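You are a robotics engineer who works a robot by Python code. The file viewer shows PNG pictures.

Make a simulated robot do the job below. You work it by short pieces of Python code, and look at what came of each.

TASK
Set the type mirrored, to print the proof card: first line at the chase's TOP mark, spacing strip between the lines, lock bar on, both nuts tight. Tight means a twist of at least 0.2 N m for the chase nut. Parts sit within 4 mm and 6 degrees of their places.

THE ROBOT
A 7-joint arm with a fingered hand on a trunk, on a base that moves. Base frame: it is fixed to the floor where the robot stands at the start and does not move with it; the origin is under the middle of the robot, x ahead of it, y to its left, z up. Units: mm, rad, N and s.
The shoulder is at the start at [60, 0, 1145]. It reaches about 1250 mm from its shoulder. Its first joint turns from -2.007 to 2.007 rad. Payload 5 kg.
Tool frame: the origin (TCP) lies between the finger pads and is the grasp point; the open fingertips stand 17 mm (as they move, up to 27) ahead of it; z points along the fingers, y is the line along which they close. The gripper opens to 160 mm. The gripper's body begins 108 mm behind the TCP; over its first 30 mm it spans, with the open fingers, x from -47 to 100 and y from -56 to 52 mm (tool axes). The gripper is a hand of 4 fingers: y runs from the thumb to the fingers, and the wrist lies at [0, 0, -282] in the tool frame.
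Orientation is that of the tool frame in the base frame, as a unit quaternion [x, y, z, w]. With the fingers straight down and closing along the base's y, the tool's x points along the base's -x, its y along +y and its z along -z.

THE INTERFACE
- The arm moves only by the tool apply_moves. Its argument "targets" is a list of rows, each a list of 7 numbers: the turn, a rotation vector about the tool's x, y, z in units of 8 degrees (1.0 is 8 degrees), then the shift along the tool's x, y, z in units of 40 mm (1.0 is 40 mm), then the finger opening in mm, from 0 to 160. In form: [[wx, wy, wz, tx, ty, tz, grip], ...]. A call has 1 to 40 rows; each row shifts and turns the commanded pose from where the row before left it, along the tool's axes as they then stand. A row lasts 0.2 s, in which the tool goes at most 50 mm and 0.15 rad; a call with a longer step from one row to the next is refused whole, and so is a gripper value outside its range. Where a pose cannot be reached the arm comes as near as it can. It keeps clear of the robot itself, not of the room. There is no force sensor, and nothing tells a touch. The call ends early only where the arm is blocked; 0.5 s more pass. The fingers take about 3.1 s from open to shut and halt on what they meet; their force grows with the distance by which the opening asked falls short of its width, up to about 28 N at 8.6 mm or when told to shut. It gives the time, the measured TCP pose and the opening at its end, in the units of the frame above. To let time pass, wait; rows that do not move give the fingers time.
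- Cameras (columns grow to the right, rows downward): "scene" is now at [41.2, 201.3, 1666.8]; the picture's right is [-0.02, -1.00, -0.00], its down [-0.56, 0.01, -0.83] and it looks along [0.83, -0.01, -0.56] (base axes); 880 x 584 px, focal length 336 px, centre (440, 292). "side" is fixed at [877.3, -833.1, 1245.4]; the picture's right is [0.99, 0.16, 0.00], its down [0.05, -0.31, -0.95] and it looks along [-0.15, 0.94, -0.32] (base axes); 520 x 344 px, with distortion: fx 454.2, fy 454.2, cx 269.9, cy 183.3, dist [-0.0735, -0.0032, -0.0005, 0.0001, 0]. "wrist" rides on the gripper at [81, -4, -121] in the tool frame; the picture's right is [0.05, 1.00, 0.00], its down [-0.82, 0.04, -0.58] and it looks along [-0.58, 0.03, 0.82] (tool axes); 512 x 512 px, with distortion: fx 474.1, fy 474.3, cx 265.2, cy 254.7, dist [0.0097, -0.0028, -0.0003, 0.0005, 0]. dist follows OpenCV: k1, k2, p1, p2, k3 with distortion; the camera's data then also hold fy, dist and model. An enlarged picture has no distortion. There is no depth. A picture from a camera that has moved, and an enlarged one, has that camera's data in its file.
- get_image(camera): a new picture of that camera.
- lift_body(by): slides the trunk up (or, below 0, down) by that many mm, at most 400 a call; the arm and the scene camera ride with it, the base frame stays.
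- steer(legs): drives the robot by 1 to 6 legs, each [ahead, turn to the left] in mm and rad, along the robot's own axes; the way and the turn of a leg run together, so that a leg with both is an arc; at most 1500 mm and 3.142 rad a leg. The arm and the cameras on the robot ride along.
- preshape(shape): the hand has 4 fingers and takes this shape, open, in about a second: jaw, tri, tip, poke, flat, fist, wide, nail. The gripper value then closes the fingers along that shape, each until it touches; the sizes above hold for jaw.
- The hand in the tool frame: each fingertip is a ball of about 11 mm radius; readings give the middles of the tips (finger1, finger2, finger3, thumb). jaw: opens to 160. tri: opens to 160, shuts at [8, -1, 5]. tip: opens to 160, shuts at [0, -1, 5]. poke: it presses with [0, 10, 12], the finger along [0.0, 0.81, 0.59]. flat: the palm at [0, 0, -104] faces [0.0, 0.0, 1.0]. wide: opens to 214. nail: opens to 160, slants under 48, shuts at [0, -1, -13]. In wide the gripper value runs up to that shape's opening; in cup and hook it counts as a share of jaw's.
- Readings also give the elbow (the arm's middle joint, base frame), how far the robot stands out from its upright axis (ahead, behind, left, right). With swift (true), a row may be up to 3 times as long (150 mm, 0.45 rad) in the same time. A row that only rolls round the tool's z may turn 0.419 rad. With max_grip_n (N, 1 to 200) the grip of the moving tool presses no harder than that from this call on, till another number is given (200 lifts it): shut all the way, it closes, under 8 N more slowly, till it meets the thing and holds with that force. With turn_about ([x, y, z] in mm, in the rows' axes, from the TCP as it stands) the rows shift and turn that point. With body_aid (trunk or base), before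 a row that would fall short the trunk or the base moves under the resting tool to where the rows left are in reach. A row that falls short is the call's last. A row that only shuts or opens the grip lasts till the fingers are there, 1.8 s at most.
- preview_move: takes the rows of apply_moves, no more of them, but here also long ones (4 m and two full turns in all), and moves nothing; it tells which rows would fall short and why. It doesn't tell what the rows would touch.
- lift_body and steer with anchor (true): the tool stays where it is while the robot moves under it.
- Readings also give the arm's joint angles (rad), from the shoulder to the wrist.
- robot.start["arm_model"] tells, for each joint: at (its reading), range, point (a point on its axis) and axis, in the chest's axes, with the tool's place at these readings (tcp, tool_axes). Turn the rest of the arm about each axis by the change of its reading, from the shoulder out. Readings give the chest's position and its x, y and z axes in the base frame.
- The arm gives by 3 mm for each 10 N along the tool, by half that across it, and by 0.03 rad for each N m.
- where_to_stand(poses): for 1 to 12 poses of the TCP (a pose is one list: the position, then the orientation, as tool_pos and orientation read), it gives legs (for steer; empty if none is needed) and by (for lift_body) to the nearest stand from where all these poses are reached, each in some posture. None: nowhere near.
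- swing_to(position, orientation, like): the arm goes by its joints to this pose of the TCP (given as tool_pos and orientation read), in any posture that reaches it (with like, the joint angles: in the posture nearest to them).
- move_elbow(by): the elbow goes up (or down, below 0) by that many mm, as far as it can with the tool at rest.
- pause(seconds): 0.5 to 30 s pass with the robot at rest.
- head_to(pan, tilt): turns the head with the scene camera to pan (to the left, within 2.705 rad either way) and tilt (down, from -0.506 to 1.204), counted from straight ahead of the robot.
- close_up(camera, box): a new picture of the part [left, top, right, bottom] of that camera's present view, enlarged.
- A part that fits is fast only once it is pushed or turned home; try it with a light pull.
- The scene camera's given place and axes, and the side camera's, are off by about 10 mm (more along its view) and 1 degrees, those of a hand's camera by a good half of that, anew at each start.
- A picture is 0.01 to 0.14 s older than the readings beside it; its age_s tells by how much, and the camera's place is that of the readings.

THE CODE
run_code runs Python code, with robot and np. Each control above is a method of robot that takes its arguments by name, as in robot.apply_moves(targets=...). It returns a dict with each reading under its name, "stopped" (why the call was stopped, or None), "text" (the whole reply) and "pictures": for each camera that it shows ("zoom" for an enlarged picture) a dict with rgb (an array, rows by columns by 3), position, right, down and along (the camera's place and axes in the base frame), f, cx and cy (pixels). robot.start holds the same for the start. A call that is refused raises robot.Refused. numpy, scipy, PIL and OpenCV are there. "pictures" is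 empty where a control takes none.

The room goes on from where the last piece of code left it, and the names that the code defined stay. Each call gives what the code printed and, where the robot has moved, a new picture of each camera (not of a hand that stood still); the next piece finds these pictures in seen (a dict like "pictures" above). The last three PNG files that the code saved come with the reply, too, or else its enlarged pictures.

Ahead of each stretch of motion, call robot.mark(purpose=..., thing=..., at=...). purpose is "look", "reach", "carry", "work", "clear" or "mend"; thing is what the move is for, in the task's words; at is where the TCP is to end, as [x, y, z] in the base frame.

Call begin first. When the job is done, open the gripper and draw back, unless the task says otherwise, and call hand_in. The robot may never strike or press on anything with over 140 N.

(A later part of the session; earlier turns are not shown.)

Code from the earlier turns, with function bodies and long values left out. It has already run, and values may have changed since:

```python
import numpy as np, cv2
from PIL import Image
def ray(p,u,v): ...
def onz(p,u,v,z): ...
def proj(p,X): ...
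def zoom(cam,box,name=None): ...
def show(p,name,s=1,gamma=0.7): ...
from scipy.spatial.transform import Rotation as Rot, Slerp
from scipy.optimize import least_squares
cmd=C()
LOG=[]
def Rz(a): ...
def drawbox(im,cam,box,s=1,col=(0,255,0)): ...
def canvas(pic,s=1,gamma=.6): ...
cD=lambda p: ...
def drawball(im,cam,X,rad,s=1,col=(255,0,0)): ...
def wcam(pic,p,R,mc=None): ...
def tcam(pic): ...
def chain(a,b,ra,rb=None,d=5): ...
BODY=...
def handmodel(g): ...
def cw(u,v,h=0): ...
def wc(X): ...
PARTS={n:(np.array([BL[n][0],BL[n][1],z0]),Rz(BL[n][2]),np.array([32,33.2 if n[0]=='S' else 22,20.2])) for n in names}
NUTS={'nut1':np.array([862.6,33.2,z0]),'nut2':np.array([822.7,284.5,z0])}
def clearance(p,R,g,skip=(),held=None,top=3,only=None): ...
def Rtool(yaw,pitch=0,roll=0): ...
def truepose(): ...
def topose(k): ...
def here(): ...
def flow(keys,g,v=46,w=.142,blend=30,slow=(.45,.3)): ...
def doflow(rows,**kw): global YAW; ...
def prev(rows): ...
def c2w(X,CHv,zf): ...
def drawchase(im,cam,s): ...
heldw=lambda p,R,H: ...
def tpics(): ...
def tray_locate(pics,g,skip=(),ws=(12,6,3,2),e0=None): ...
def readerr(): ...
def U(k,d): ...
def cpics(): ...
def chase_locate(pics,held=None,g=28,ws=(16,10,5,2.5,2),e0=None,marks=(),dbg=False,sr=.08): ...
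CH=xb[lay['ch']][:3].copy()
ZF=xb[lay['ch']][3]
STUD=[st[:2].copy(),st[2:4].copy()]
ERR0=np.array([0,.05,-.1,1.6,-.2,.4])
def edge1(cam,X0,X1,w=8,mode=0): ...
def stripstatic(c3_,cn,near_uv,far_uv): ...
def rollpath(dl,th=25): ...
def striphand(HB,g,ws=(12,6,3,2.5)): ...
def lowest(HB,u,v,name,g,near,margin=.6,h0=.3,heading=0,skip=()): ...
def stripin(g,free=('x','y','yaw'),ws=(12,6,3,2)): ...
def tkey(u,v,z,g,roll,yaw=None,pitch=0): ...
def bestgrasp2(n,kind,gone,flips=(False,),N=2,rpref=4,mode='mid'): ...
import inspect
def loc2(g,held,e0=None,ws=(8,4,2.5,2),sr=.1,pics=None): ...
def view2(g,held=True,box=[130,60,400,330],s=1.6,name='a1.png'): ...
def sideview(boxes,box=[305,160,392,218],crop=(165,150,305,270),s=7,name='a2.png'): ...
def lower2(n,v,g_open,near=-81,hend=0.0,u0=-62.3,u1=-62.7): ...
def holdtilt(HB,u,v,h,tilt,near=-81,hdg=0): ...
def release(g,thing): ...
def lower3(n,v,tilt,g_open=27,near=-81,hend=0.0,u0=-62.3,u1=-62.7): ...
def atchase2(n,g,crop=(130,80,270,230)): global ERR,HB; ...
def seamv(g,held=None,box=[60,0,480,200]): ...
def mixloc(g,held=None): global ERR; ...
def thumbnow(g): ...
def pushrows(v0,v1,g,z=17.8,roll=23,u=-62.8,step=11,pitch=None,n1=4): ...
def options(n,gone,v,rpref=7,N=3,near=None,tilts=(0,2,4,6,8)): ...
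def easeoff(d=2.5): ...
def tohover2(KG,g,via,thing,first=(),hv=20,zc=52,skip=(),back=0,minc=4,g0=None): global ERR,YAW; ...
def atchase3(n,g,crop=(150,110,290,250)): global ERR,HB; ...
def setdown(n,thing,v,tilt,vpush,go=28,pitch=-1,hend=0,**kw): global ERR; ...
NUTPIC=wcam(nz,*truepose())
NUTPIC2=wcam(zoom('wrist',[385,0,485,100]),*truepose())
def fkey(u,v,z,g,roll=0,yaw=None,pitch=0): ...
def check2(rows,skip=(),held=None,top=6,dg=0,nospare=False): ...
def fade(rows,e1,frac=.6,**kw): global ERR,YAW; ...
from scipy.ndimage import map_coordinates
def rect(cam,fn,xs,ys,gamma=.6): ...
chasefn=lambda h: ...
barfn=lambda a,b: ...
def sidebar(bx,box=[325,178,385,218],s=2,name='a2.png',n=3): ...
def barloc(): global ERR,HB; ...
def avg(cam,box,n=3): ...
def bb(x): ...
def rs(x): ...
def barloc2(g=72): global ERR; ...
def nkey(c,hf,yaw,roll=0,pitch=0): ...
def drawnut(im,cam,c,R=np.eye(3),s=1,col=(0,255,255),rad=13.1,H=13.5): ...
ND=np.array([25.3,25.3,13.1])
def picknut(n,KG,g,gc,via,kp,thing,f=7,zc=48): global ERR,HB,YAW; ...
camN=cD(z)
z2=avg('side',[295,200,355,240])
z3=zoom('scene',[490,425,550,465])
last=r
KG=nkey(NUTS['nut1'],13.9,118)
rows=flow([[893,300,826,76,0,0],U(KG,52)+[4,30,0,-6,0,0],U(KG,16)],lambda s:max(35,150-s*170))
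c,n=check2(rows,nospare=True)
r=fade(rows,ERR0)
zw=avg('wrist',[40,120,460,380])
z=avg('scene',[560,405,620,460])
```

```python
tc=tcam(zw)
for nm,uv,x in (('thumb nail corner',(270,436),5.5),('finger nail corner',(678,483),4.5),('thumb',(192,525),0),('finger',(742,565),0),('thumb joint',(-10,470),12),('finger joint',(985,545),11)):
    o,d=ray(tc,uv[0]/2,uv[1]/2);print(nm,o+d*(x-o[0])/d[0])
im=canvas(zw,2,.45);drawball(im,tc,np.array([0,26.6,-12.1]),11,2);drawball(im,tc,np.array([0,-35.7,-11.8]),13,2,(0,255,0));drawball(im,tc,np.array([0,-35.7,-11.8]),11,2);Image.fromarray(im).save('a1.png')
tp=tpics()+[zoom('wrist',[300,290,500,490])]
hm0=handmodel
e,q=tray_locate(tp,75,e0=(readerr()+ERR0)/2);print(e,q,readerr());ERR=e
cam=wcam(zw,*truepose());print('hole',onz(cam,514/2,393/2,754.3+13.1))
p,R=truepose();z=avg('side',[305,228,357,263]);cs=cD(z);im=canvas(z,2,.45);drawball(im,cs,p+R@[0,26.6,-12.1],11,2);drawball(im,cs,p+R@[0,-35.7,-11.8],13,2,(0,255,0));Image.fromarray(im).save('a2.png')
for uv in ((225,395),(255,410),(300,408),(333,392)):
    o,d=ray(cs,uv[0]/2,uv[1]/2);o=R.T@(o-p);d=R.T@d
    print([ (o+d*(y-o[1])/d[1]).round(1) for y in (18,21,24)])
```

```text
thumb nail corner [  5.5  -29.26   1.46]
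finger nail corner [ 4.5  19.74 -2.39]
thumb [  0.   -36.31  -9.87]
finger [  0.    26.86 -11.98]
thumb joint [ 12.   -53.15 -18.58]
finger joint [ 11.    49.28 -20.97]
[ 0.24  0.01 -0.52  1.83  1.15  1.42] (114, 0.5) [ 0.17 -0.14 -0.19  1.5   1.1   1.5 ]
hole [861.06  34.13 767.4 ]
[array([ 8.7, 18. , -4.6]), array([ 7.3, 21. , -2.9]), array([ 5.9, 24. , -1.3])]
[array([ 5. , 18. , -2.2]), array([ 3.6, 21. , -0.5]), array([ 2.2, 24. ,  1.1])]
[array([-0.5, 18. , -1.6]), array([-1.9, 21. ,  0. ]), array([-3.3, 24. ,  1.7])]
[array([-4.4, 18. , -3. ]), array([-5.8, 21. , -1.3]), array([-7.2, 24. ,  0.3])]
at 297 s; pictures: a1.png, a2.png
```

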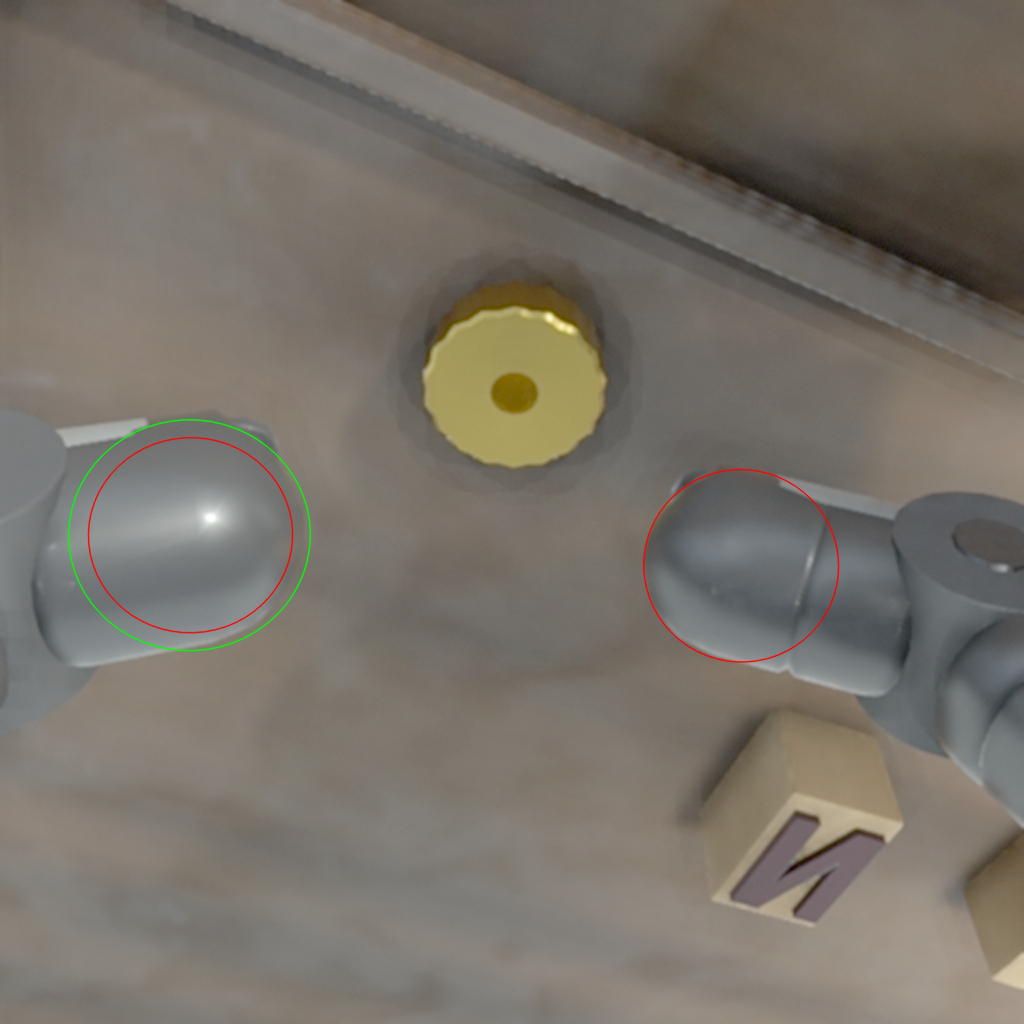

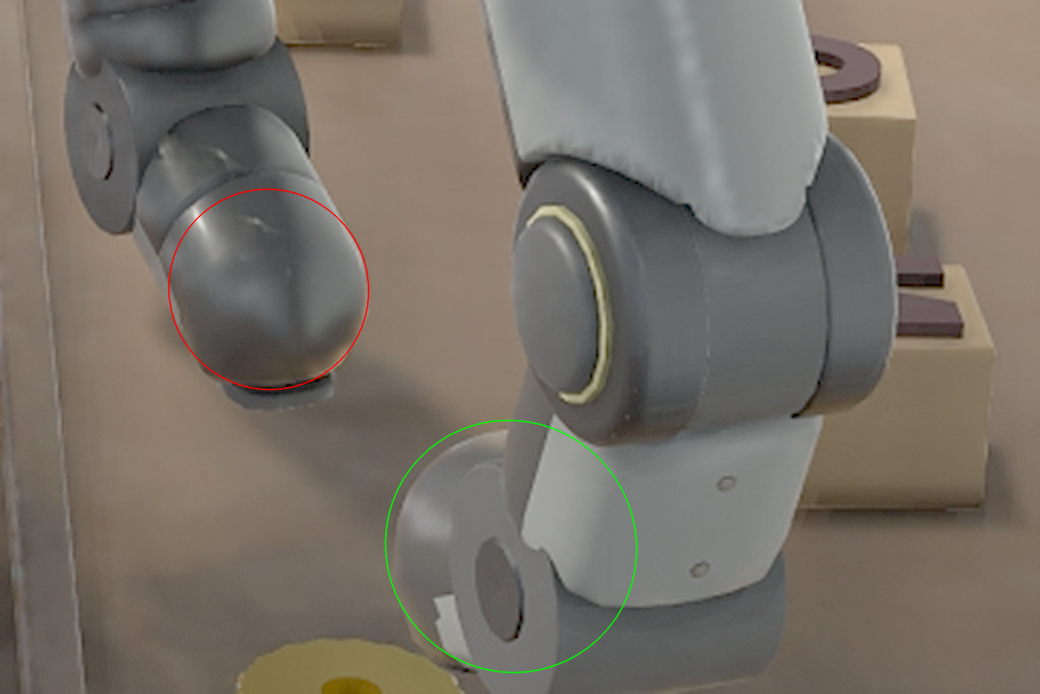

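```python
for L in LOG[-52:]:
    r_=L['r'];f=r_['fingertips'];print(r_['time_s'],r_['grip_width'],round(r_['tool_pos'][2],1),f[1],f[3],round(f[1][1]-f[3][1]-24,1))
```

```text
159.7 19.7 781.9 [-0.5, 18.8, 6.2] [0.2, -20.9, 3.5] 15.7
164.0 19.7 797.7 [-0.5, 18.8, 6.2] [0.2, -20.9, 3.5] 15.7
165.6 19.7 782.9 [-0.5, 18.8, 6.2] [0.2, -20.9, 3.5] 15.7
167.1 26.8 782.4 [0.0, 24.0, 5.7] [0.2, -26.3, 3.3] 26.3
171.9 27.2 803.7 [0.0, 24.0, 5.7] [0.2, -26.3, 3.3] 26.3
174.0 19.1 782.4 [0.2, 18.5, 5.9] [-0.1, -21.7, 4.0] 16.2
179.0 19.0 800.5 [0.2, 18.5, 5.9] [-0.1, -21.7, 4.0] 16.2
180.7 18.0 786.5 [-0.7, 19.5, 7.4] [-0.2, -20.2, 3.9] 15.7
182.2 28.4 786.6 [-0.7, 24.9, 6.1] [-0.3, -26.2, 4.4] 27.1
185.4 29.2 787.2 [-0.7, 24.9, 6.1] [0.7, -27.4, 3.9] 28.3
188.4 27.3 802.3 [-0.2, 23.0, 6.1] [0.5, -26.9, 3.6] 25.9
190.7 20.4 781.2 [-0.1, 19.0, 5.7] [-0.7, -22.1, 3.2] 17.1
193.6 20.0 797.7 [-0.1, 19.0, 5.7] [-0.7, -22.1, 3.2] 17.1
195.4 20.0 784.7 [-0.1, 19.0, 5.7] [-0.7, -22.1, 3.2] 17.1
196.9 27.3 784.6 [-0.7, 24.1, 5.4] [0.3, -25.7, 3.6] 25.8
199.1 28.2 788.0 [-0.7, 24.1, 5.4] [0.5, -26.3, 4.6] 26.4
202.2 28.2 800.5 [-0.7, 24.1, 5.4] [0.5, -26.3, 4.6] 26.4
204.6 19.5 781.6 [0.0, 18.0, 5.8] [-0.1, -22.7, 3.7] 16.7
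208.0 19.4 796.5 [0.0, 18.0, 5.8] [-0.1, -22.2, 3.8] 16.2
209.6 19.4 782.4 [0.0, 18.0, 5.8] [0.1, -22.3, 3.3] 16.3
211.1 28.4 782.5 [-0.9, 24.0, 6.1] [0.2, -26.7, 4.2] 26.7
213.1 28.6 788.6 [-0.9, 24.0, 6.1] [0.2, -26.7, 4.2] 26.7
218.8 28.6 801.8 [-0.9, 24.0, 6.1] [0.2, -26.7, 4.2] 26.7
224.0 28.6 802.9 [-0.9, 24.0, 6.1] [0.2, -26.7, 4.2] 26.7
226.6 20.2 779.4 [-0.1, 17.5, 6.5] [0.2, -22.3, 5.0] 15.8
230.2 19.4 799.8 [-0.1, 17.5, 6.5] [0.2, -22.3, 5.0] 15.8
231.7 19.4 781.5 [-0.1, 17.5, 6.5] [0.2, -22.3, 5.0] 15.8
233.2 27.2 781.6 [0.1, 23.9, 6.4] [-0.2, -25.9, 4.0] 25.8
235.2 28.1 787.3 [0.1, 23.9, 6.4] [-0.2, -25.9, 4.0] 25.8
238.8 28.2 803.1 [0.1, 23.9, 6.4] [-0.2, -25.9, 4.0] 25.8
241.2 19.3 784.0 [-0.1, 17.2, 5.7] [0.4, -21.6, 3.7] 14.8
245.7 19.2 798.6 [-0.1, 17.2, 5.7] [0.4, -21.6, 3.7] 14.8
247.4 19.2 790.0 [-0.1, 17.2, 5.7] [0.4, -21.6, 3.7] 14.8
248.9 26.0 790.2 [0.3, 24.2, 5.7] [0.1, -24.5, 4.2] 24.7
250.8 26.3 796.1 [0.3, 24.2, 5.7] [0.1, -24.5, 4.2] 24.7
257.5 37.5 803.6 [0.0, 29.0, 6.1] [0.7, -30.7, 3.7] 35.7
259.7 29.0 783.2 [-0.5, 23.2, 6.4] [0.0, -27.0, 3.3] 26.2
264.0 29.0 800.4 [-0.5, 23.2, 6.4] [0.0, -27.0, 3.3] 26.2
265.2 29.0 791.2 [-0.5, 23.2, 6.4] [0.0, -27.0, 3.3] 26.2
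266.3 33.3 791.7 [0.1, 25.2, 6.3] [0.5, -28.9, 5.0] 30.1
268.6 38.5 791.9 [-0.1, 29.2, 6.8] [-0.1, -30.4, 4.2] 35.6
270.5 38.5 779.4 [-0.1, 29.2, 6.8] [-0.1, -30.4, 4.2] 35.6
271.6 39.1 779.5 [0.5, 30.5, 7.4] [-0.1, -30.4, 4.2] 36.9
275.1 84.6 798.8 [-0.2, 52.0, 5.4] [0.5, -55.9, 4.3] 83.9
277.4 71.8 777.9 [0.5, 46.4, 6.0] [-0.1, -49.3, 4.0] 71.7
280.9 71.3 815.0 [0.5, 46.4, 6.0] [-0.1, -49.3, 4.0] 71.7
282.0 89.2 811.0 [0.5, 46.4, 6.0] [-0.1, -49.3, 4.0] 71.7
283.7 66.3 803.5 [-0.9, 43.4, 6.9] [-0.3, -46.5, 4.4] 65.9
287.4 34.0 792.3 [0.0, 26.4, 6.4] [0.1, -30.2, 4.3] 32.6
290.0 21.4 776.3 [0.7, 18.1, 5.5] [-0.2, -21.7, 3.3] 15.8
292.9 18.6 809.0 [-0.1, 20.2, 6.0] [0.3, -21.1, 3.9] 17.3
296.6 40.8 791.3 [0.0, 26.6, -12.1] [-0.2, -35.7, -11.8] 38.3
at 297 s; pictures: none, as the robot has not moved
```

```python
SHAPE='nail'
def handmodel(g):
    if SHAPE=='tip' : return hm0(g)
    f=np.array([0,11+g/2,-12.]);t=np.array([0,-13-g/2,-11.3]);H=dict(BODY)
    H['finger']=chain(f,f+[0,22.7,-9],11,d=3)+chain(f+[0,22.7,-9],f+[0,30,-45],12)+chain(f+[0,30,-45],[0,35,-105],12)+chain(f+[-4.5,-7,11],f+[4.5,-7,11],.5,d=4)
    H['thumb']=chain(t,t+[0,-22,-7],13,d=3)+chain(t+[0,-22,-7],t+[0,-42,-40],14)+chain(t+[-4,-42,-40],t+[4,-42,-40],16)+chain(t+[0,-42,-40],[0,-40,-105],15)+chain(t+[-5.5,7,12.6],t+[5.5,7,12.6],.5,d=4)
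    H['splay']=np.array(H['splay'])+[0,-2,3,0]
    return {k:np.array(v) for k,v in H.items()}
NUTS['nut1']=np.array([861.1,34.1,754.3])
def nk(c,ht,yaw,roll=0,pitch=0): return np.r_[np.array(c)+[0,0,ht],yaw,pitch,roll]
KG=nk(NUTS['nut1'],1.5,118)
H=handmodel(35);H.pop('spare');print(clearance(*topose(KG),0,skip=['nut1'],top=6,only=H))
r=doflow(flow([U(KG,5)],35,v=11,slow=(.7,.5)));print(r['fingertips'],readerr())
zw=avg('wrist',[110,130,390,410]);tc=tcam(zw);cam=wcam(zw,*truepose());im=canvas(zw,1.8,.45);drawnut(im,cam,NUTS['nut1'],s=1.8,rad=12.65,H=13.1)
drawball(im,tc,np.array(r['fingertips'][1]),11,1.8);drawball(im,tc,np.array(r['fingertips'][3]),13,1.8);Image.fromarray(im).save('a1.png')
z=avg('side',[285,228,357,276]);show(z,'a2.png',2,.45)
```

```text
[(-0.3, 'thumb', 'tray'), (1.0, 'splay', 'rim3'), (3.0, 'thumb', 'table'), (16.0, 'thumb', 'rim0'), (51.3, 'splay', 'N'), (52.2, 'splay', 'O')]
t 297.8 pos [861.9, 35.1, 761.8] dp [2.63 2.15 2.42] dr [-0.12  0.03 -0.17] grip 35.4 q [0.717, 0.822, 0.304, 2.016, -0.623, 0.393, -1.878] stopped None
[[29.5, 120.4, -11.4], [0.2, 28.2, -11.6], [-30.0, 121.2, -11.5], [0.6, -30.4, -14.0]] [-0.12  0.03 -0.17  2.63  2.15  2.42]
at 298 s; pictures: scene, wrist, side, a1.png, a2.png
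```

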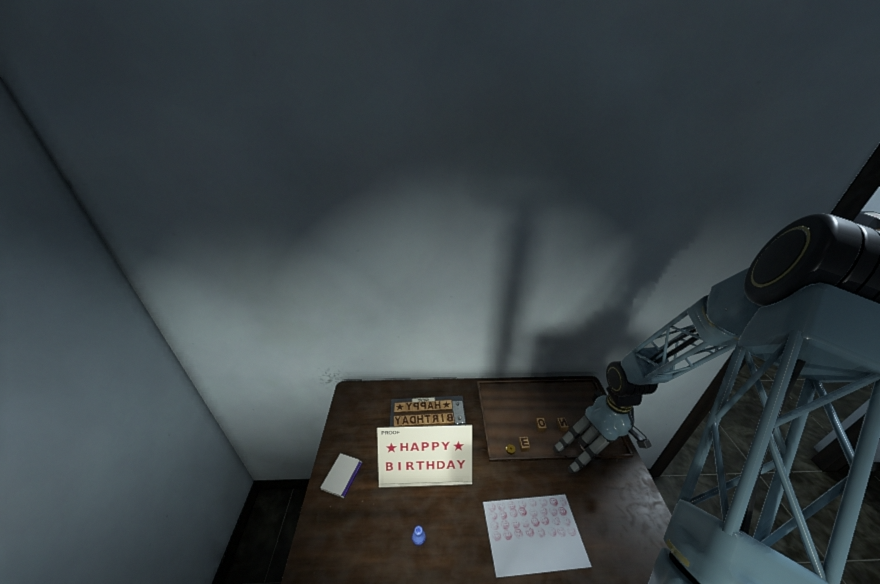

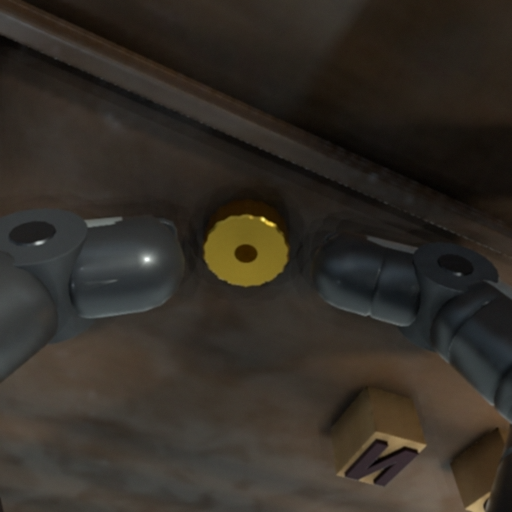

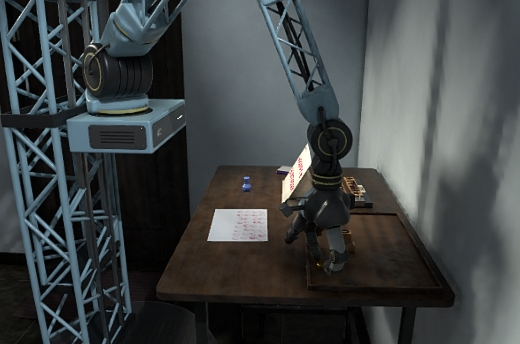

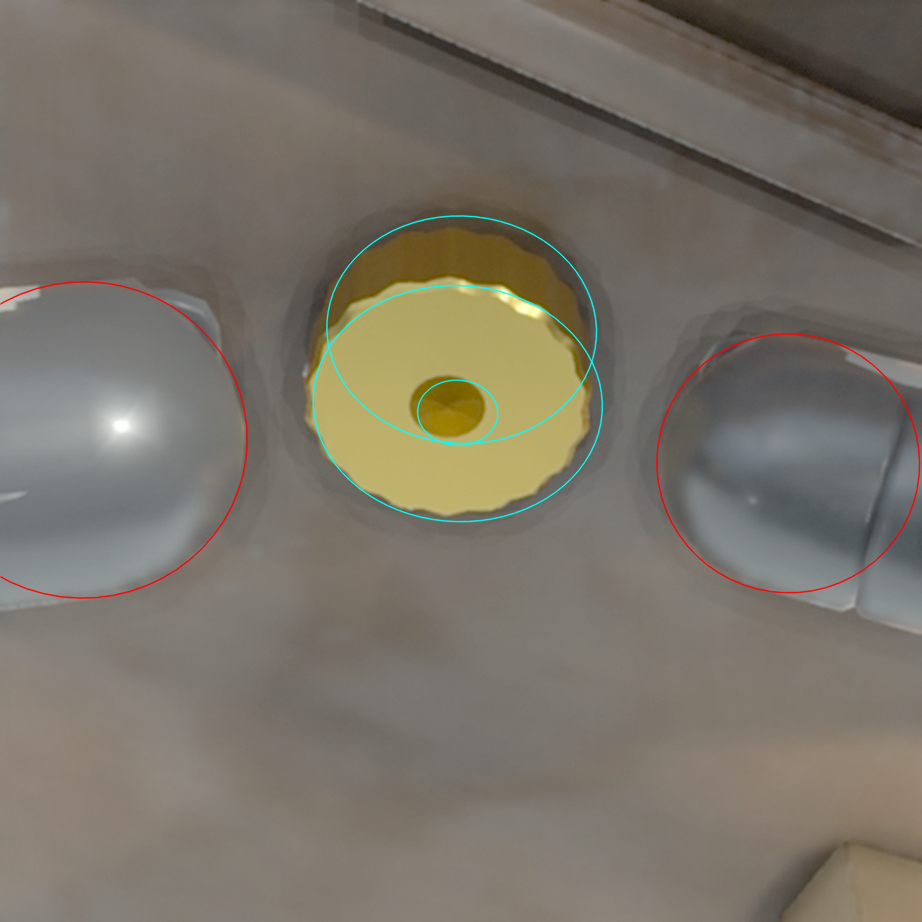

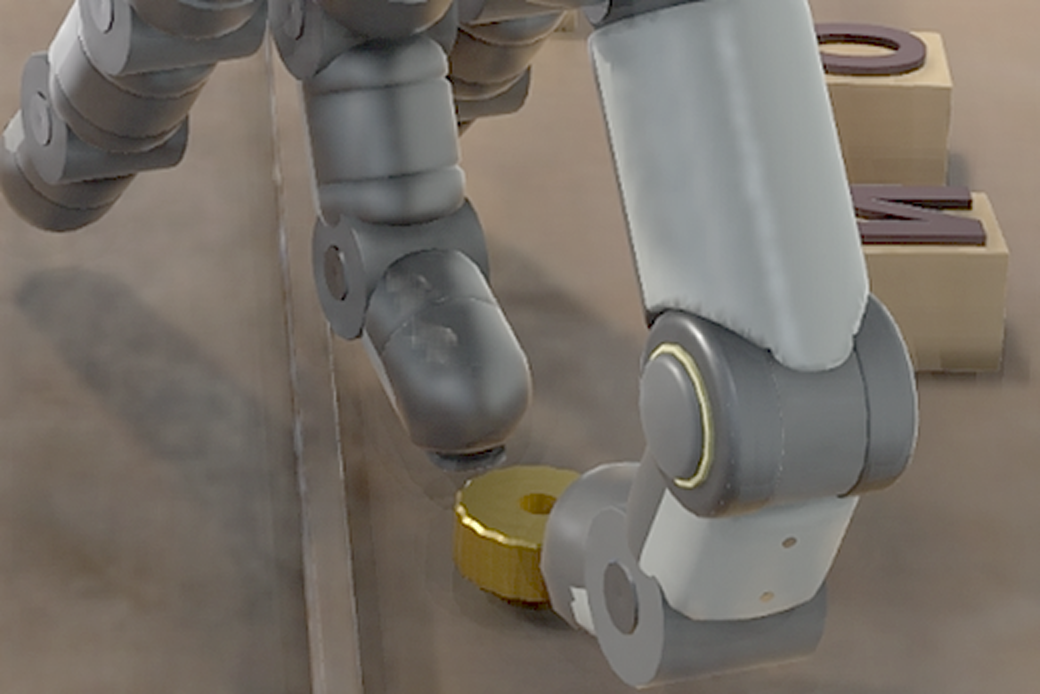

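```python
Rt=Rtool(118);ERR=ERR+np.r_[0,0,0,Rt@[0,.9,0]+[0,0,.8]]
KG=nk(NUTS['nut1'],-.2,116.5)
h=here();rows=[(h*.4+KG*.6,35),(KG,35),(KG,35),(KG,16)]+[(U(KG,z),16) for z in(4,12,20)]
r=doflow(rows,max_grip_n=7);print(r['fingertips'],readerr())
zw=avg('wrist',[110,130,390,410]);show(zw,'a1.png',1.8,.45)
z=avg('side',[285,218,357,266]);show(z,'a2.png',2,.45)
```

```text
t 300.7 pos [861.8, 32.8, 773.8] dp [2.11 0.65 1.92] dr [ 0.02 -0.05 -0.09] grip 18.5 q [0.728, 0.799, 0.314, 2.021, -0.606, 0.408, -1.869] stopped None
[[29.9, 103.4, 0.9], [-0.4, 17.9, -12.3], [-30.2, 108.0, -0.3], [0.3, -23.9, -13.7]] [ 0.02 -0.05 -0.09  2.11  0.65  1.92]
at 301 s; pictures: scene, wrist, side, a1.png, a2.png
```

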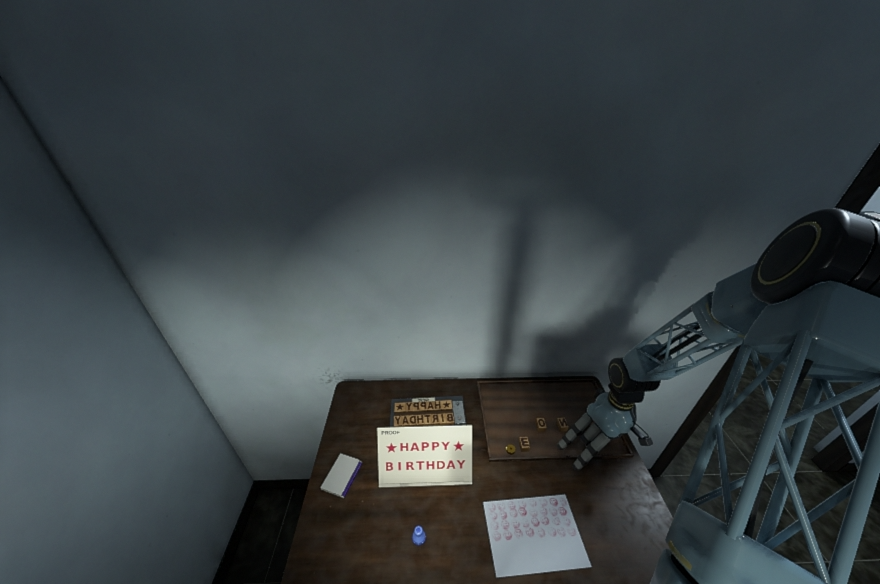

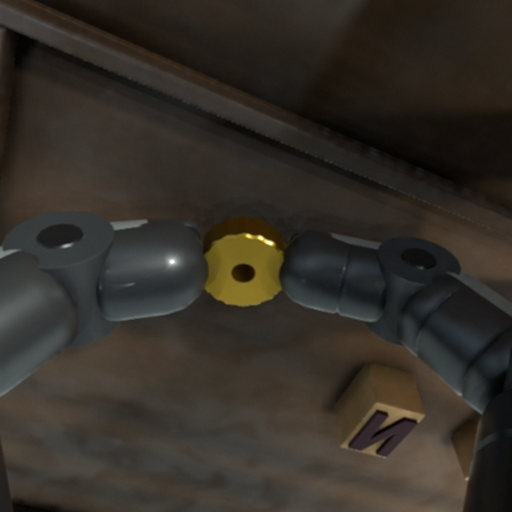

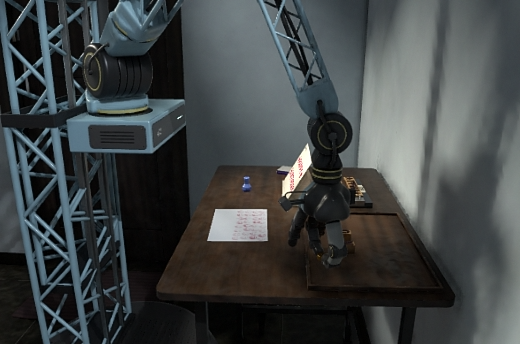

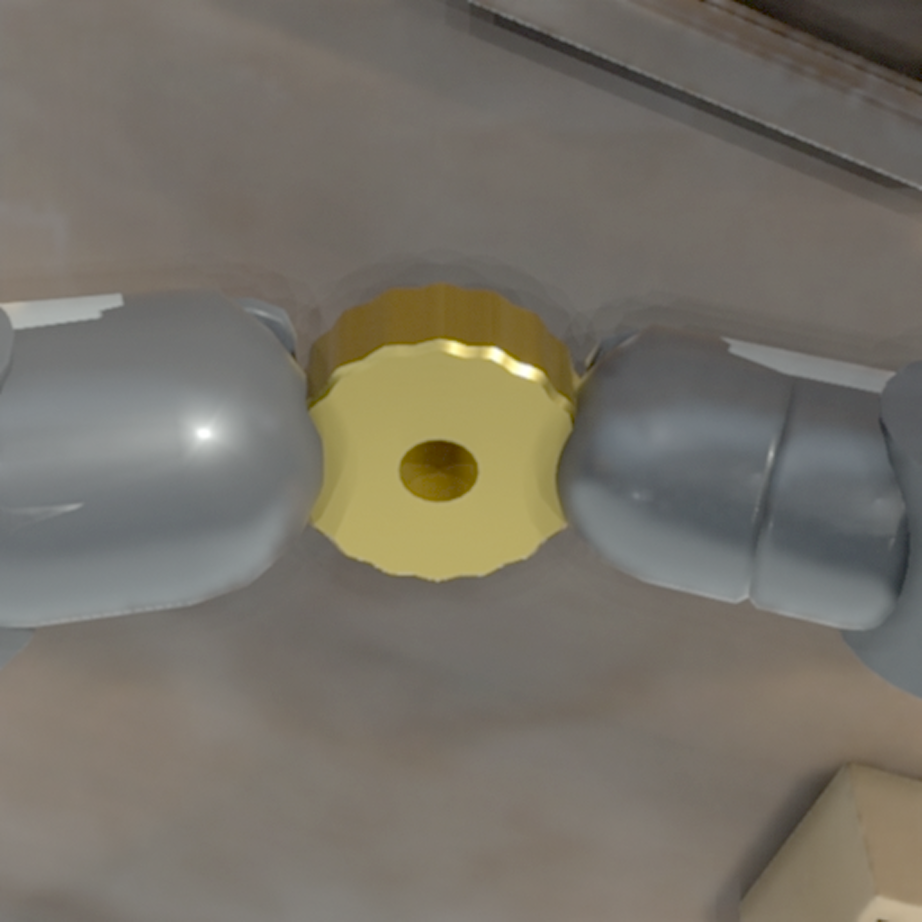

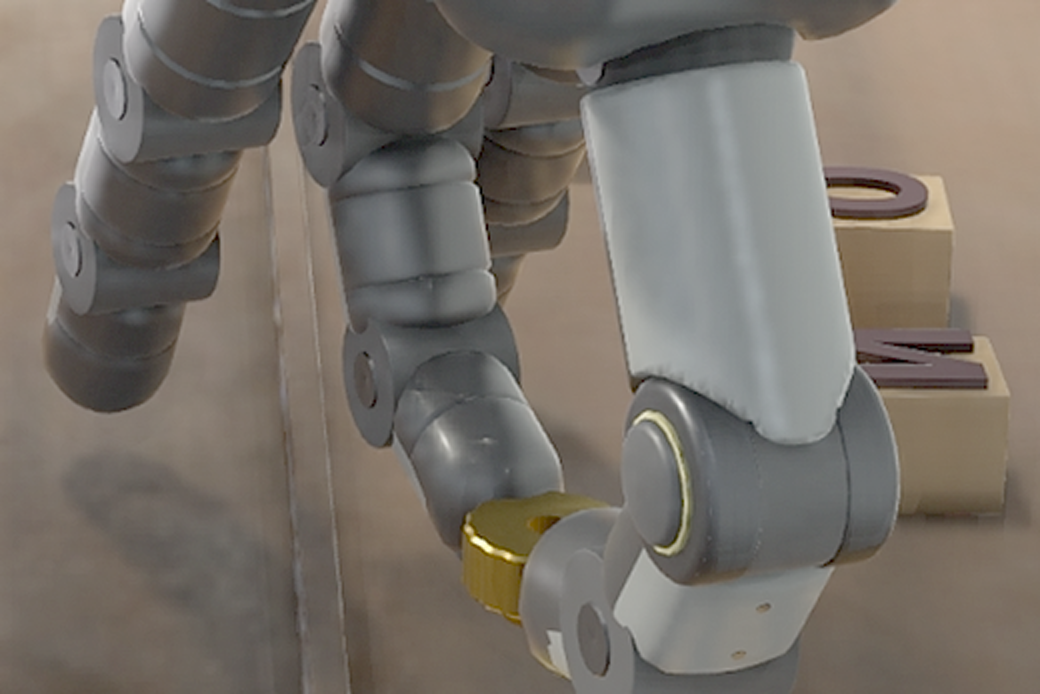

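```python
def yel(pic):
    f=pic['rgb'].astype(np.float32)+2;return cv2.GaussianBlur(np.log((f[...,0]+f[...,1])/2)-np.log(f[...,2]),(0,0),.8),cv2.GaussianBlur(np.log(f[...,1]),(0,0),.8)
RN,HN,HC=12.35,13.1,4.3
def nutfit(pic,cam,c,R,free=6,ws=(3,1.5,.9),prior=(.3,.05),occ=None,show_=None):
    """nut's foot and axes in cam's frame, from the top face's rim, the hole's rim and the head's lower rim"""
    Y,G=yel(pic);top=c+R@[0,0,HN];x=np.zeros(5);t=np.linspace(0,2*np.pi,90,endpoint=False);D=np.c_[np.cos(t),np.sin(t),0*t]
    def mk(x):
        Rn=R@Rot.from_rotvec(np.radians([x[3],x[4],0])).as_matrix();return top+x[:3]-Rn@[0,0,HN],Rn
    for w in ws:
        cc,Rn=mk(x);v=Rn.T@(cam['position']-cc);v=v[:2]/np.linalg.norm(v[:2]);f=D[:,:2]@v;OB=[]
        for rad,hh,sel,I,sg in((RN-.15,HN-.1,f<-.25,Y,-1),(RN+.05,HN-.55,f>.45,G,-1),(RN-.1,HC,f>.55,Y,-1),(3.3,HN,np.arange(90)%2==0,G,1)):
            ds=np.arange(-w,w+1e-6,.05)
            for d in D[sel]:
                P=cc+(np.outer(rad+ds,d)+[0,0,hh])@Rn.T
                if occ is not None and occ(P[len(P)//2]): continue
                uv=proj(cam,P);pr=map_coordinates(I,[uv[:,1]-.5,uv[:,0]-.5],order=1,mode='nearest');g_=sg*np.gradient(pr);i=g_.argmax()
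                if 1<i<len(ds)-2 and g_[i]>.012: OB.append((rad,hh,uv[i]))
        rays=[ray(cam,*o[2]) for o in OB];O=np.array([r_[0] for r_ in rays]);Dr=np.array([r_[1] for r_ in rays]);ra=np.array([o[0] for o in OB]);hs=np.array([o[1] for o in OB])
        def res(x):
            cc,Rn=mk(x);o=(O-cc)@Rn;d=Dr@Rn;P=o+d*((hs-o[:,2])/d[:,2])[:,None]
            return np.r_[(np.hypot(P[:,0],P[:,1])-ra)/.2,x[:2]*.02,x[2]*prior[0]*5,x[3:]*prior[1]*5]
        s=least_squares(res,x,loss='soft_l1');x=s.x
    cc,Rn=mk(x)
    if show_:
        im=canvas(pic,1.5,.45);tt=np.linspace(0,2*np.pi,73)
        for r_,h_ in((RN,HN-.4),(3.3,HN),(RN,HC)):
            Uv=proj(cam,cc+np.c_[r_*np.cos(tt),r_*np.sin(tt),h_+0*tt]@Rn.T)*1.5;cv2.polylines(im,[np.int32((Uv-.5)*16)],True,(0,255,255),1,cv2.LINE_AA,4)
        for o in OB: cv2.circle(im,tuple(np.int32(o[2]*1.5)),1,(255,0,0),-1)
        Image.fromarray(im).save(show_)
    return cc,Rn,x,(len(OB),round(float(np.median(np.abs(s.fun[:len(OB)])))*.2,2))
FLIP=np.diag([-1.,1,-1])
def ballocc(cam,balls,m=1.2):
    def f(P):
        d=P-cam['position'];d=d/np.linalg.norm(d)
        for b,r_ in balls:
            w=b-cam['position']
            if np.linalg.norm(w-d*(w@d))<r_+m: return True
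        return False
    return f
def nutinhand(guess,show_='a1.png',box=[180,195,310,325],**kw):
    pic=avg('wrist',box,2);tc=tcam(pic);ft=np.array(last['fingertips'])
    return nutfit(pic,tc,*guess,occ=ballocc(tc,[(ft[1],11),(ft[3],13)]),show_=show_,**kw)
cN,RNt,x_,q=nutinhand((np.array([0,-1.,0]),FLIP));print(cN,RNt,x_,q)
```

```text
[ 1.53 -1.69 -3.23] [[-1.    0.   -0.03]
 [-0.    1.    0.03]
 [ 0.03  0.03 -1.  ]] [ 1.08 -0.33 -3.22 -1.58  1.97] (121, 0.1)
at 301 s; pictures: a1.png
```

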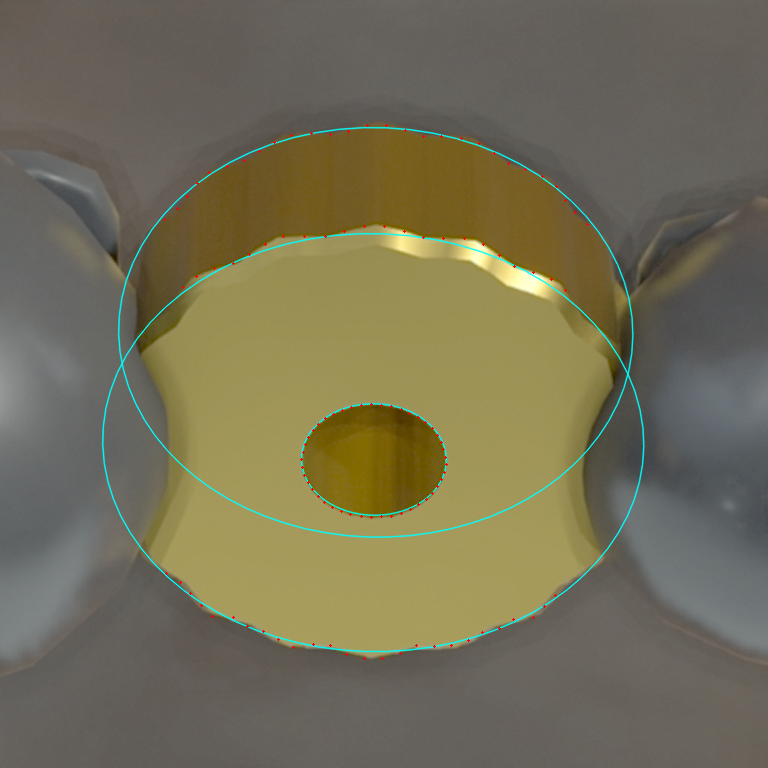

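```python
for P_ in (NUTPIC,NUTPIC2):
    cc,Rn,x,q=nutfit(P_,P_,np.array([861.7,33.2,754.3]),np.eye(3),prior=(.01,.05));print(cc,x,q)
z=avg('side',[305,240,341,264]);cs=cD(z);p,R=truepose();im=canvas(z,2,.45)
for dz,col in((0,(0,255,255)),(2.5,(255,0,255))):
    d=cN-tcam(zw)['position'];c2=cN+d/d[2]*dz;drawnut(im,cs,p+R@c2,R@RNt,2,col,12.5,13.1)
drawball(im,cs,p+R@last['fingertips'][1],11,2);drawball(im,cs,p+R@last['fingertips'][3],13,2);Image.fromarray(im).save('a2.png')
```

```text
[867.31  34.79 758.98] [ 5.39  1.46  4.68  0.55 -0.97] (142, 0.11)
[862.59  30.55 757.67] [ 0.68 -2.2   3.36 -1.98 -0.93] (110, 0.1)
at 301 s; pictures: a2.png
```

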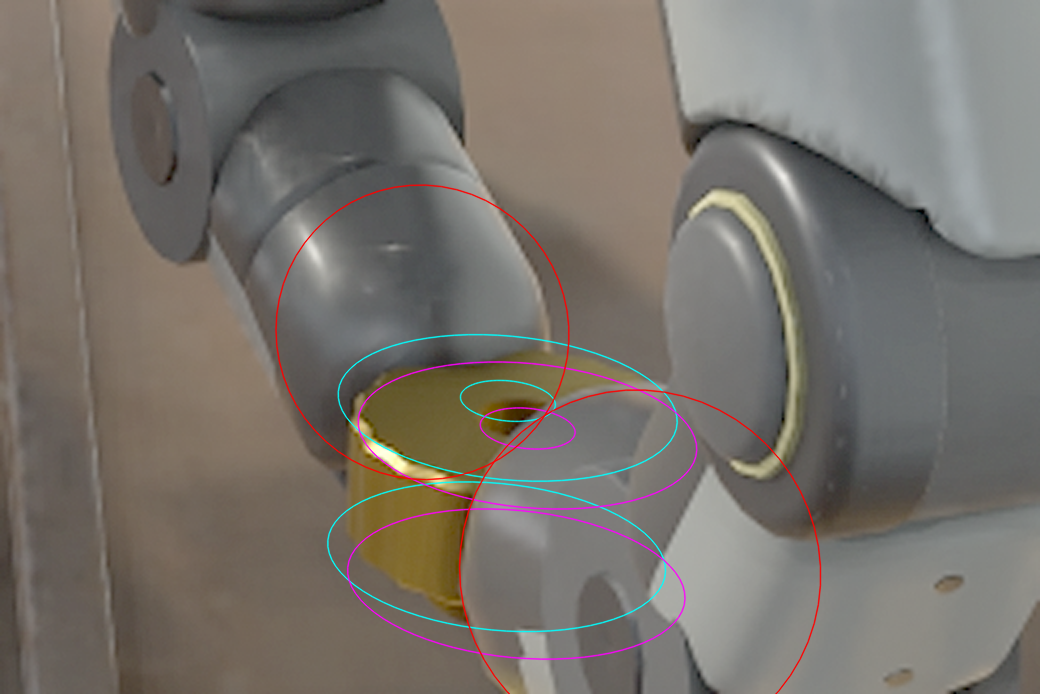

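```python
exec(inspect.getsource(nutfit).replace('3.3,','3.38,'));RN,HN,HC=12.63,13.1,4.1
cN,RNt,x_,q=nutinhand((np.array([0,-1.5,-.8]),FLIP),prior=(.3,.1));print(cN,x_,q)
HB=(cN,RNt,ND)
def nutkey(foot,yaw):
    R=Rtool(yaw);return np.r_[np.array(foot)-R@HB[0],yaw,0,0]
kp=nutkey(cw(*STUD[1],34),8);h=here()
rows=flow([U(h,42),[900,280,824,45,0,0],U(kp,22),kp],16)
c,n=check2(rows,['nut1'],HB,dg=3);print(c,n,prev(rows))
if min(x[0] for x in c if 1<x[3]<n-1)<4: raise RuntimeError
robot.mark(purpose='carry',thing='first nut',at=[float(v) for v in kp[:3]-[0,0,6]])
r=fade(rows,[0,-.05,-.1,3.2,.4,1.4]);print(r['fingertips'],readerr())
cN,RNt,x_,q=nutinhand((cN,RNt),prior=(.5,.1));print(cN,x_,q);HB=(cN,RNt,ND)
zs_=avg('side',[322,172,374,207]);show(zs_,'a2.png',2,.6)
```

```text
[-0.19 -1.74 -1.02] [-0.63  0.14 -0.2  -1.68  1.93] (121, 0.1)
[(5.0, 'held', 'stud2', 17), (8.6, 'spare', 'cTOP', 17), (13.4, 'finger', 'stud1', 17), (13.9, 'held', 'B', 17), (16.2, 'thumb', 'bar', 17), (17.8, 'thumb', 'card', 15)] 17 every row is in reach
t 304.6 pos [898.5, 433.1, 790.9] dp [3.95 2.15 3.76] dr [ 0.24  0.05 -0.07] grip 18.6 q [-0.291, 0.771, -0.101, 1.943, 0.183, 0.435, 0.024] stopped None
[[30.1, 94.5, 4.4], [-0.4, 17.9, -12.3], [-30.2, 108.0, -0.3], [0.3, -23.9, -13.7]] [ 0.24  0.05 -0.07  3.95  2.15  3.76]
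[-0.32 -1.71 -1.08] [-0.09 -0.33 -0.07  1.58 -0.18] (122, 0.1)
at 305 s; pictures: scene, wrist, side, a1.png, a2.png
```

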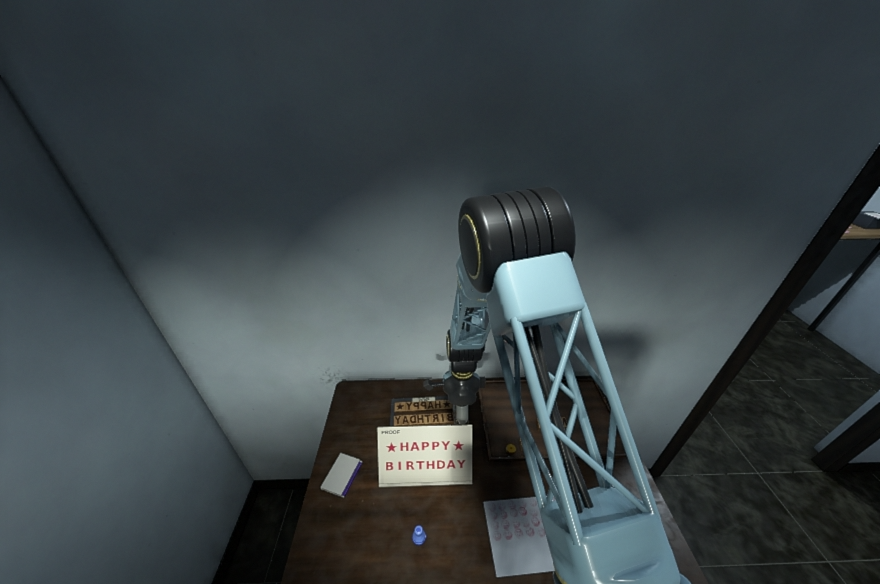

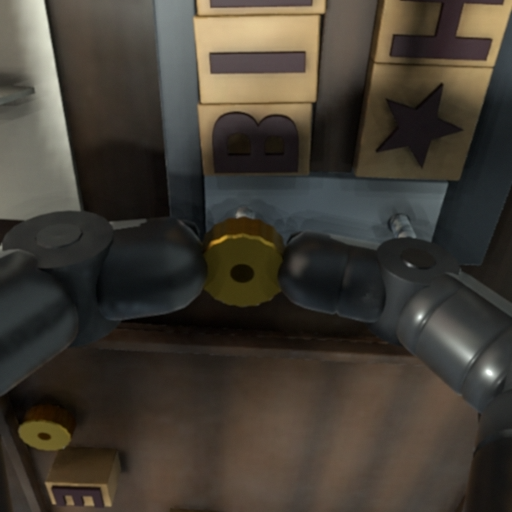

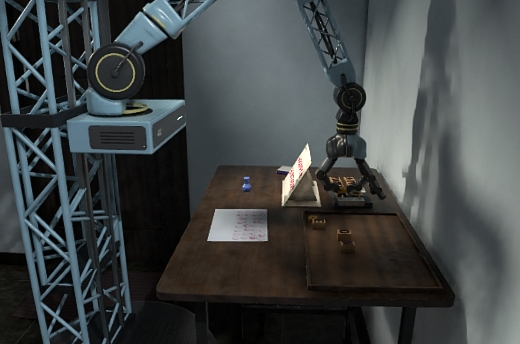

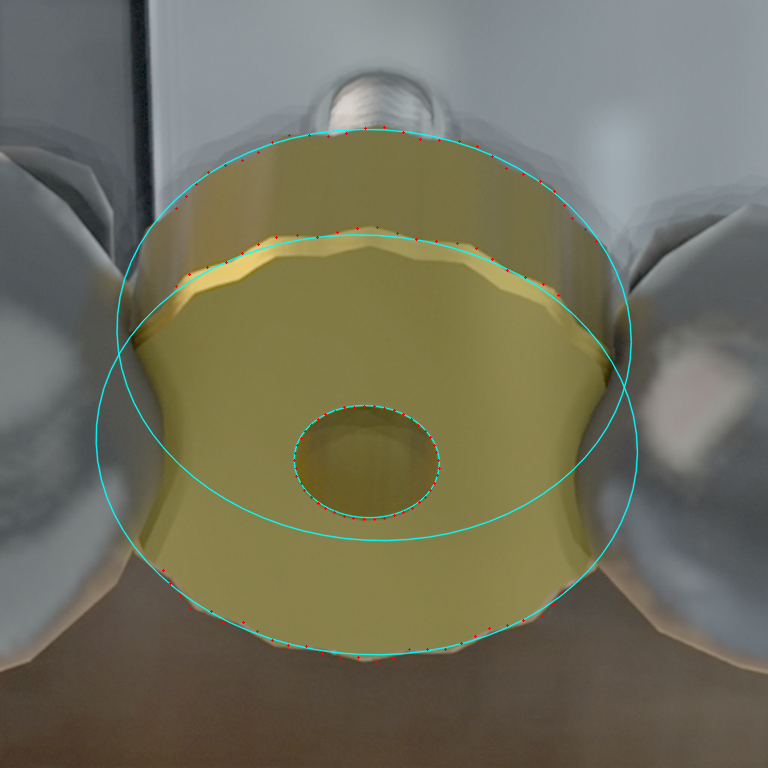

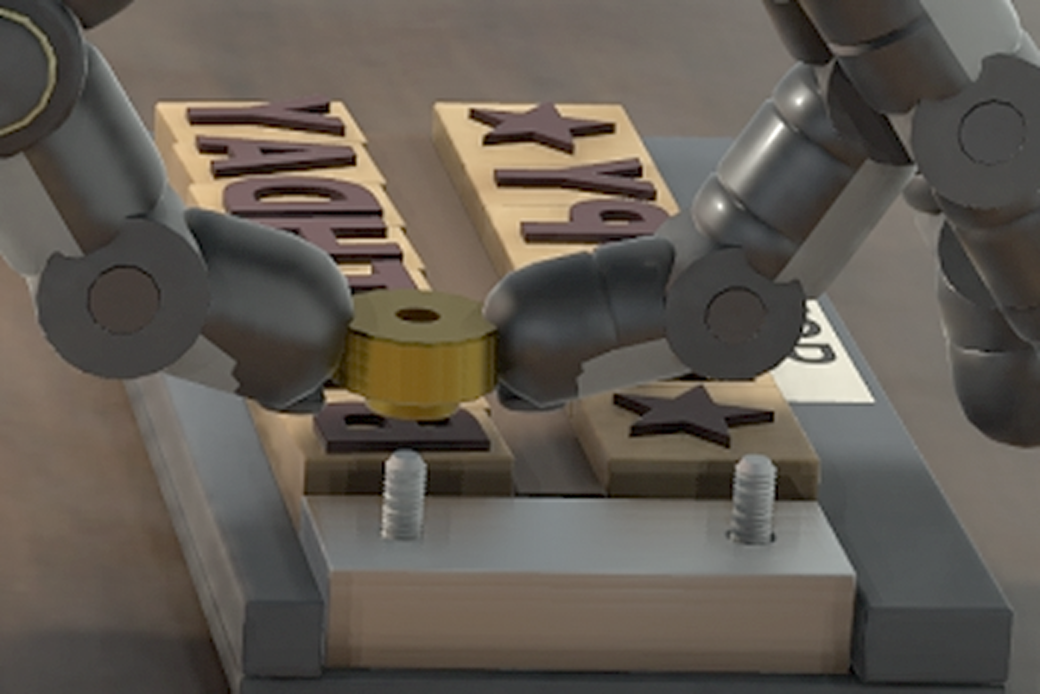

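```python
def nutloc(si,g=20,marks=('S1','H2','I','B'),sbox=[322,172,374,207]):
    global ERR
    cp=cpics();e,q=chase_locate(cp,(HB[0],HB[1],np.array([26,26,13.])),g+8,e0=(readerr()*[1,1,1,1,1,1]+ERR)/2,marks=marks);ERR=e
    b=heldw(*truepose(),HB);ax=Rz(CH[2]).T@b[1][:,2]
    print('err',e,q,'read',readerr(),'\nnut foot',wc(b[0]),'off',wc(b[0])[:2]-STUD[si],'tilt u,v',np.degrees(ax[:2]))
    pic=zoom('wrist',[150,100,450,400]);cam=wcam(pic,*truepose());im=canvas(pic,1.7,.5);drawchase(im,cam,1.7)
    for m in ('bar','B','S1'): drawbox(im,cam,PARTS[m],1.7)
    t=np.linspace(0,6.3,30)
    for st in STUD: Uv=proj(cam,c2w(np.c_[st[0]+3*np.cos(t),st[1]+3*np.sin(t),15+0*t],CH,ZF))*1.7;cv2.polylines(im,[np.int32((Uv-.5)*16)],True,(255,0,255),1,cv2.LINE_AA,4)
    Image.fromarray(im).save('a1.png')
    z=avg('side',sbox);cs=cD(z);im=canvas(z,2,.55);drawchase(im,cs,2)
    for r_,h_ in((RN,HN-.4),(3.38,HN),(6.7,0)):
        Uv=proj(cs,b[0]+np.c_[r_*np.cos(t),r_*np.sin(t),h_+0*t]@b[1].T)*2;cv2.polylines(im,[np.int32((Uv-.5)*16)],True,(0,255,255),1,cv2.LINE_AA,4)
    Image.fromarray(im).save('a2.png');return cs
cs=nutloc(1)
```

```text
err [ 0.26  0.04 -0.1   3.55  1.61  3.1 ] (75, 0.66) read [ 0.24  0.05 -0.07  3.95  2.15  3.76] 
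nut foot [ -65.23 -193.6    35.76] off [0.57 1.  ] tilt u,v [ 0.11 -2.02]
at 305 s; pictures: a1.png, a2.png
```

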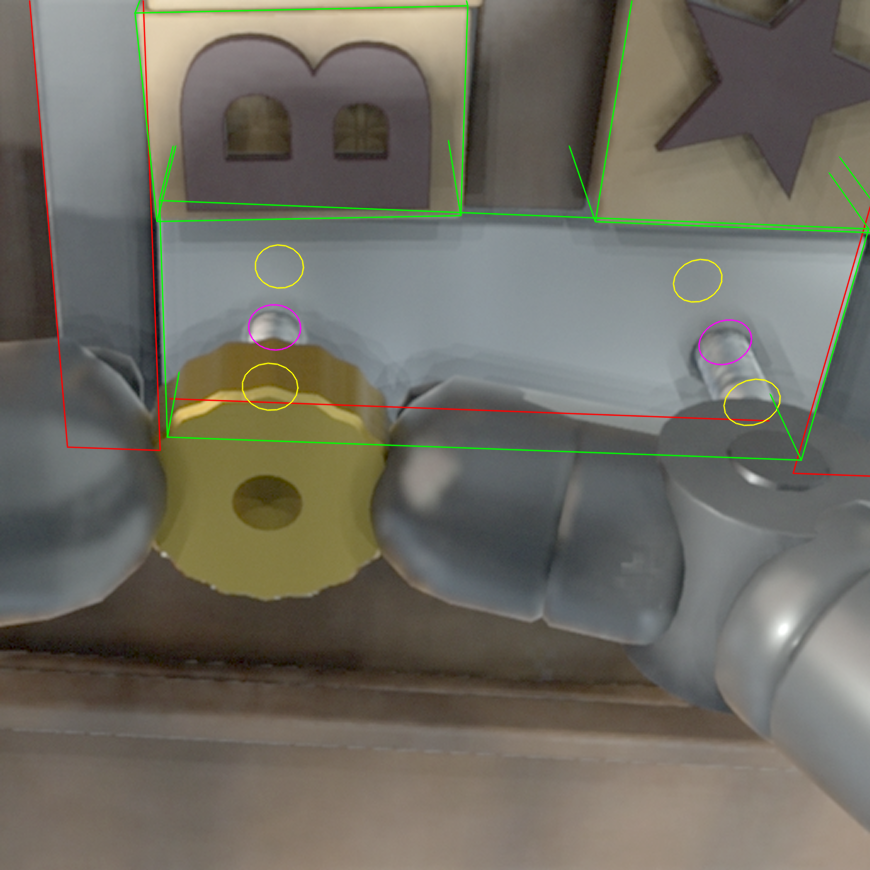

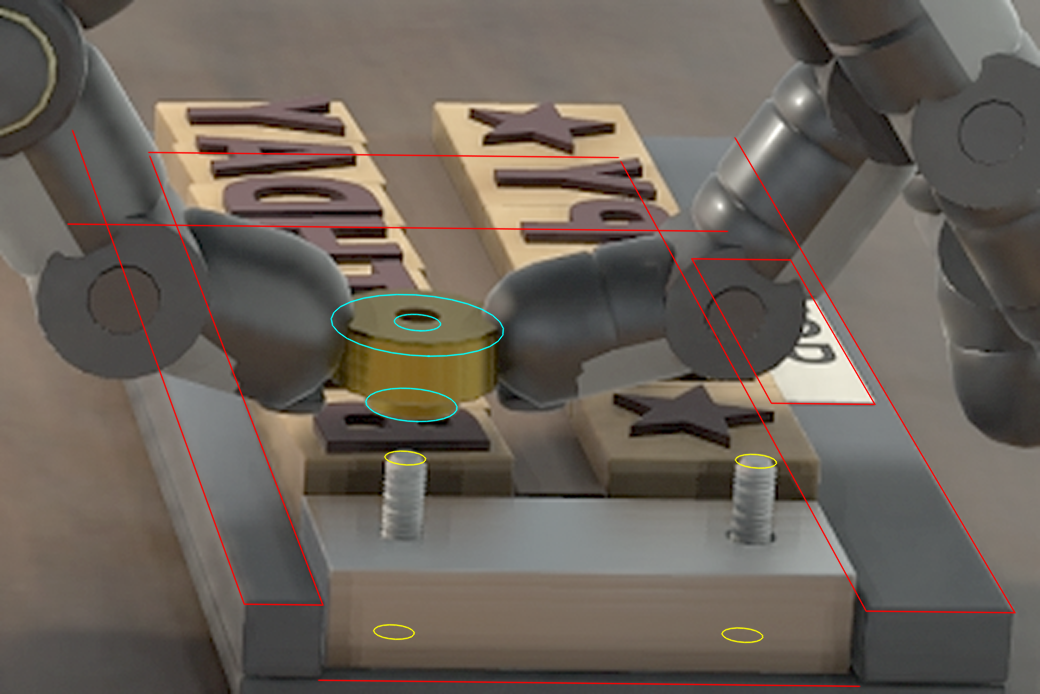

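```python
HB=(np.array([-.75,-1.7,-1.2]),FLIP.copy(),ND)
STUD[1]=(-65.8,-194.8)
print(wc(heldw(*truepose(),HB)[0]))
rows=[(nutkey(cw(*STUD[1],hh),8),16) for hh in(33,30.3,28.5,27.3,26.6)]
r=doflow(rows);print(r['fingertips'],readerr())
c2,R2,x_,q=nutinhand(HB[:2],prior=(.3,.1),show_='a3.png');print(c2,x_,q)
cs=nutloc(1)
```

```text
[ -65.23 -194.03   35.88]
t 306.0 pos [898.1, 431.0, 781.5] dp [3.99 0.91 3.64] dr [ 0.17  0.12 -0.07] grip 18.7 q [-0.298, 0.789, -0.106, 1.943, 0.182, 0.421, 0.03] stopped None
[[30.1, 94.5, 4.4], [-0.4, 17.9, -12.3], [-30.2, 108.0, -0.3], [0.3, -23.9, -13.7]] [ 0.17  0.12 -0.07  3.99  0.91  3.64]
[-0.44 -1.53 -1.22] [ 0.13  0.02 -0.02  0.64  0.8 ] (117, 0.12)
err [ 0.18  0.09 -0.07  3.01  1.32  2.75] (69, 0.6) read [ 0.17  0.12 -0.07  3.99  0.91  3.64] 
nut foot [ -66.38 -194.99   26.26] off [-0.58 -0.19] tilt u,v [0.06 0.07]
at 306 s; pictures: scene, wrist, side, a3.png, a1.png, a2.png
```

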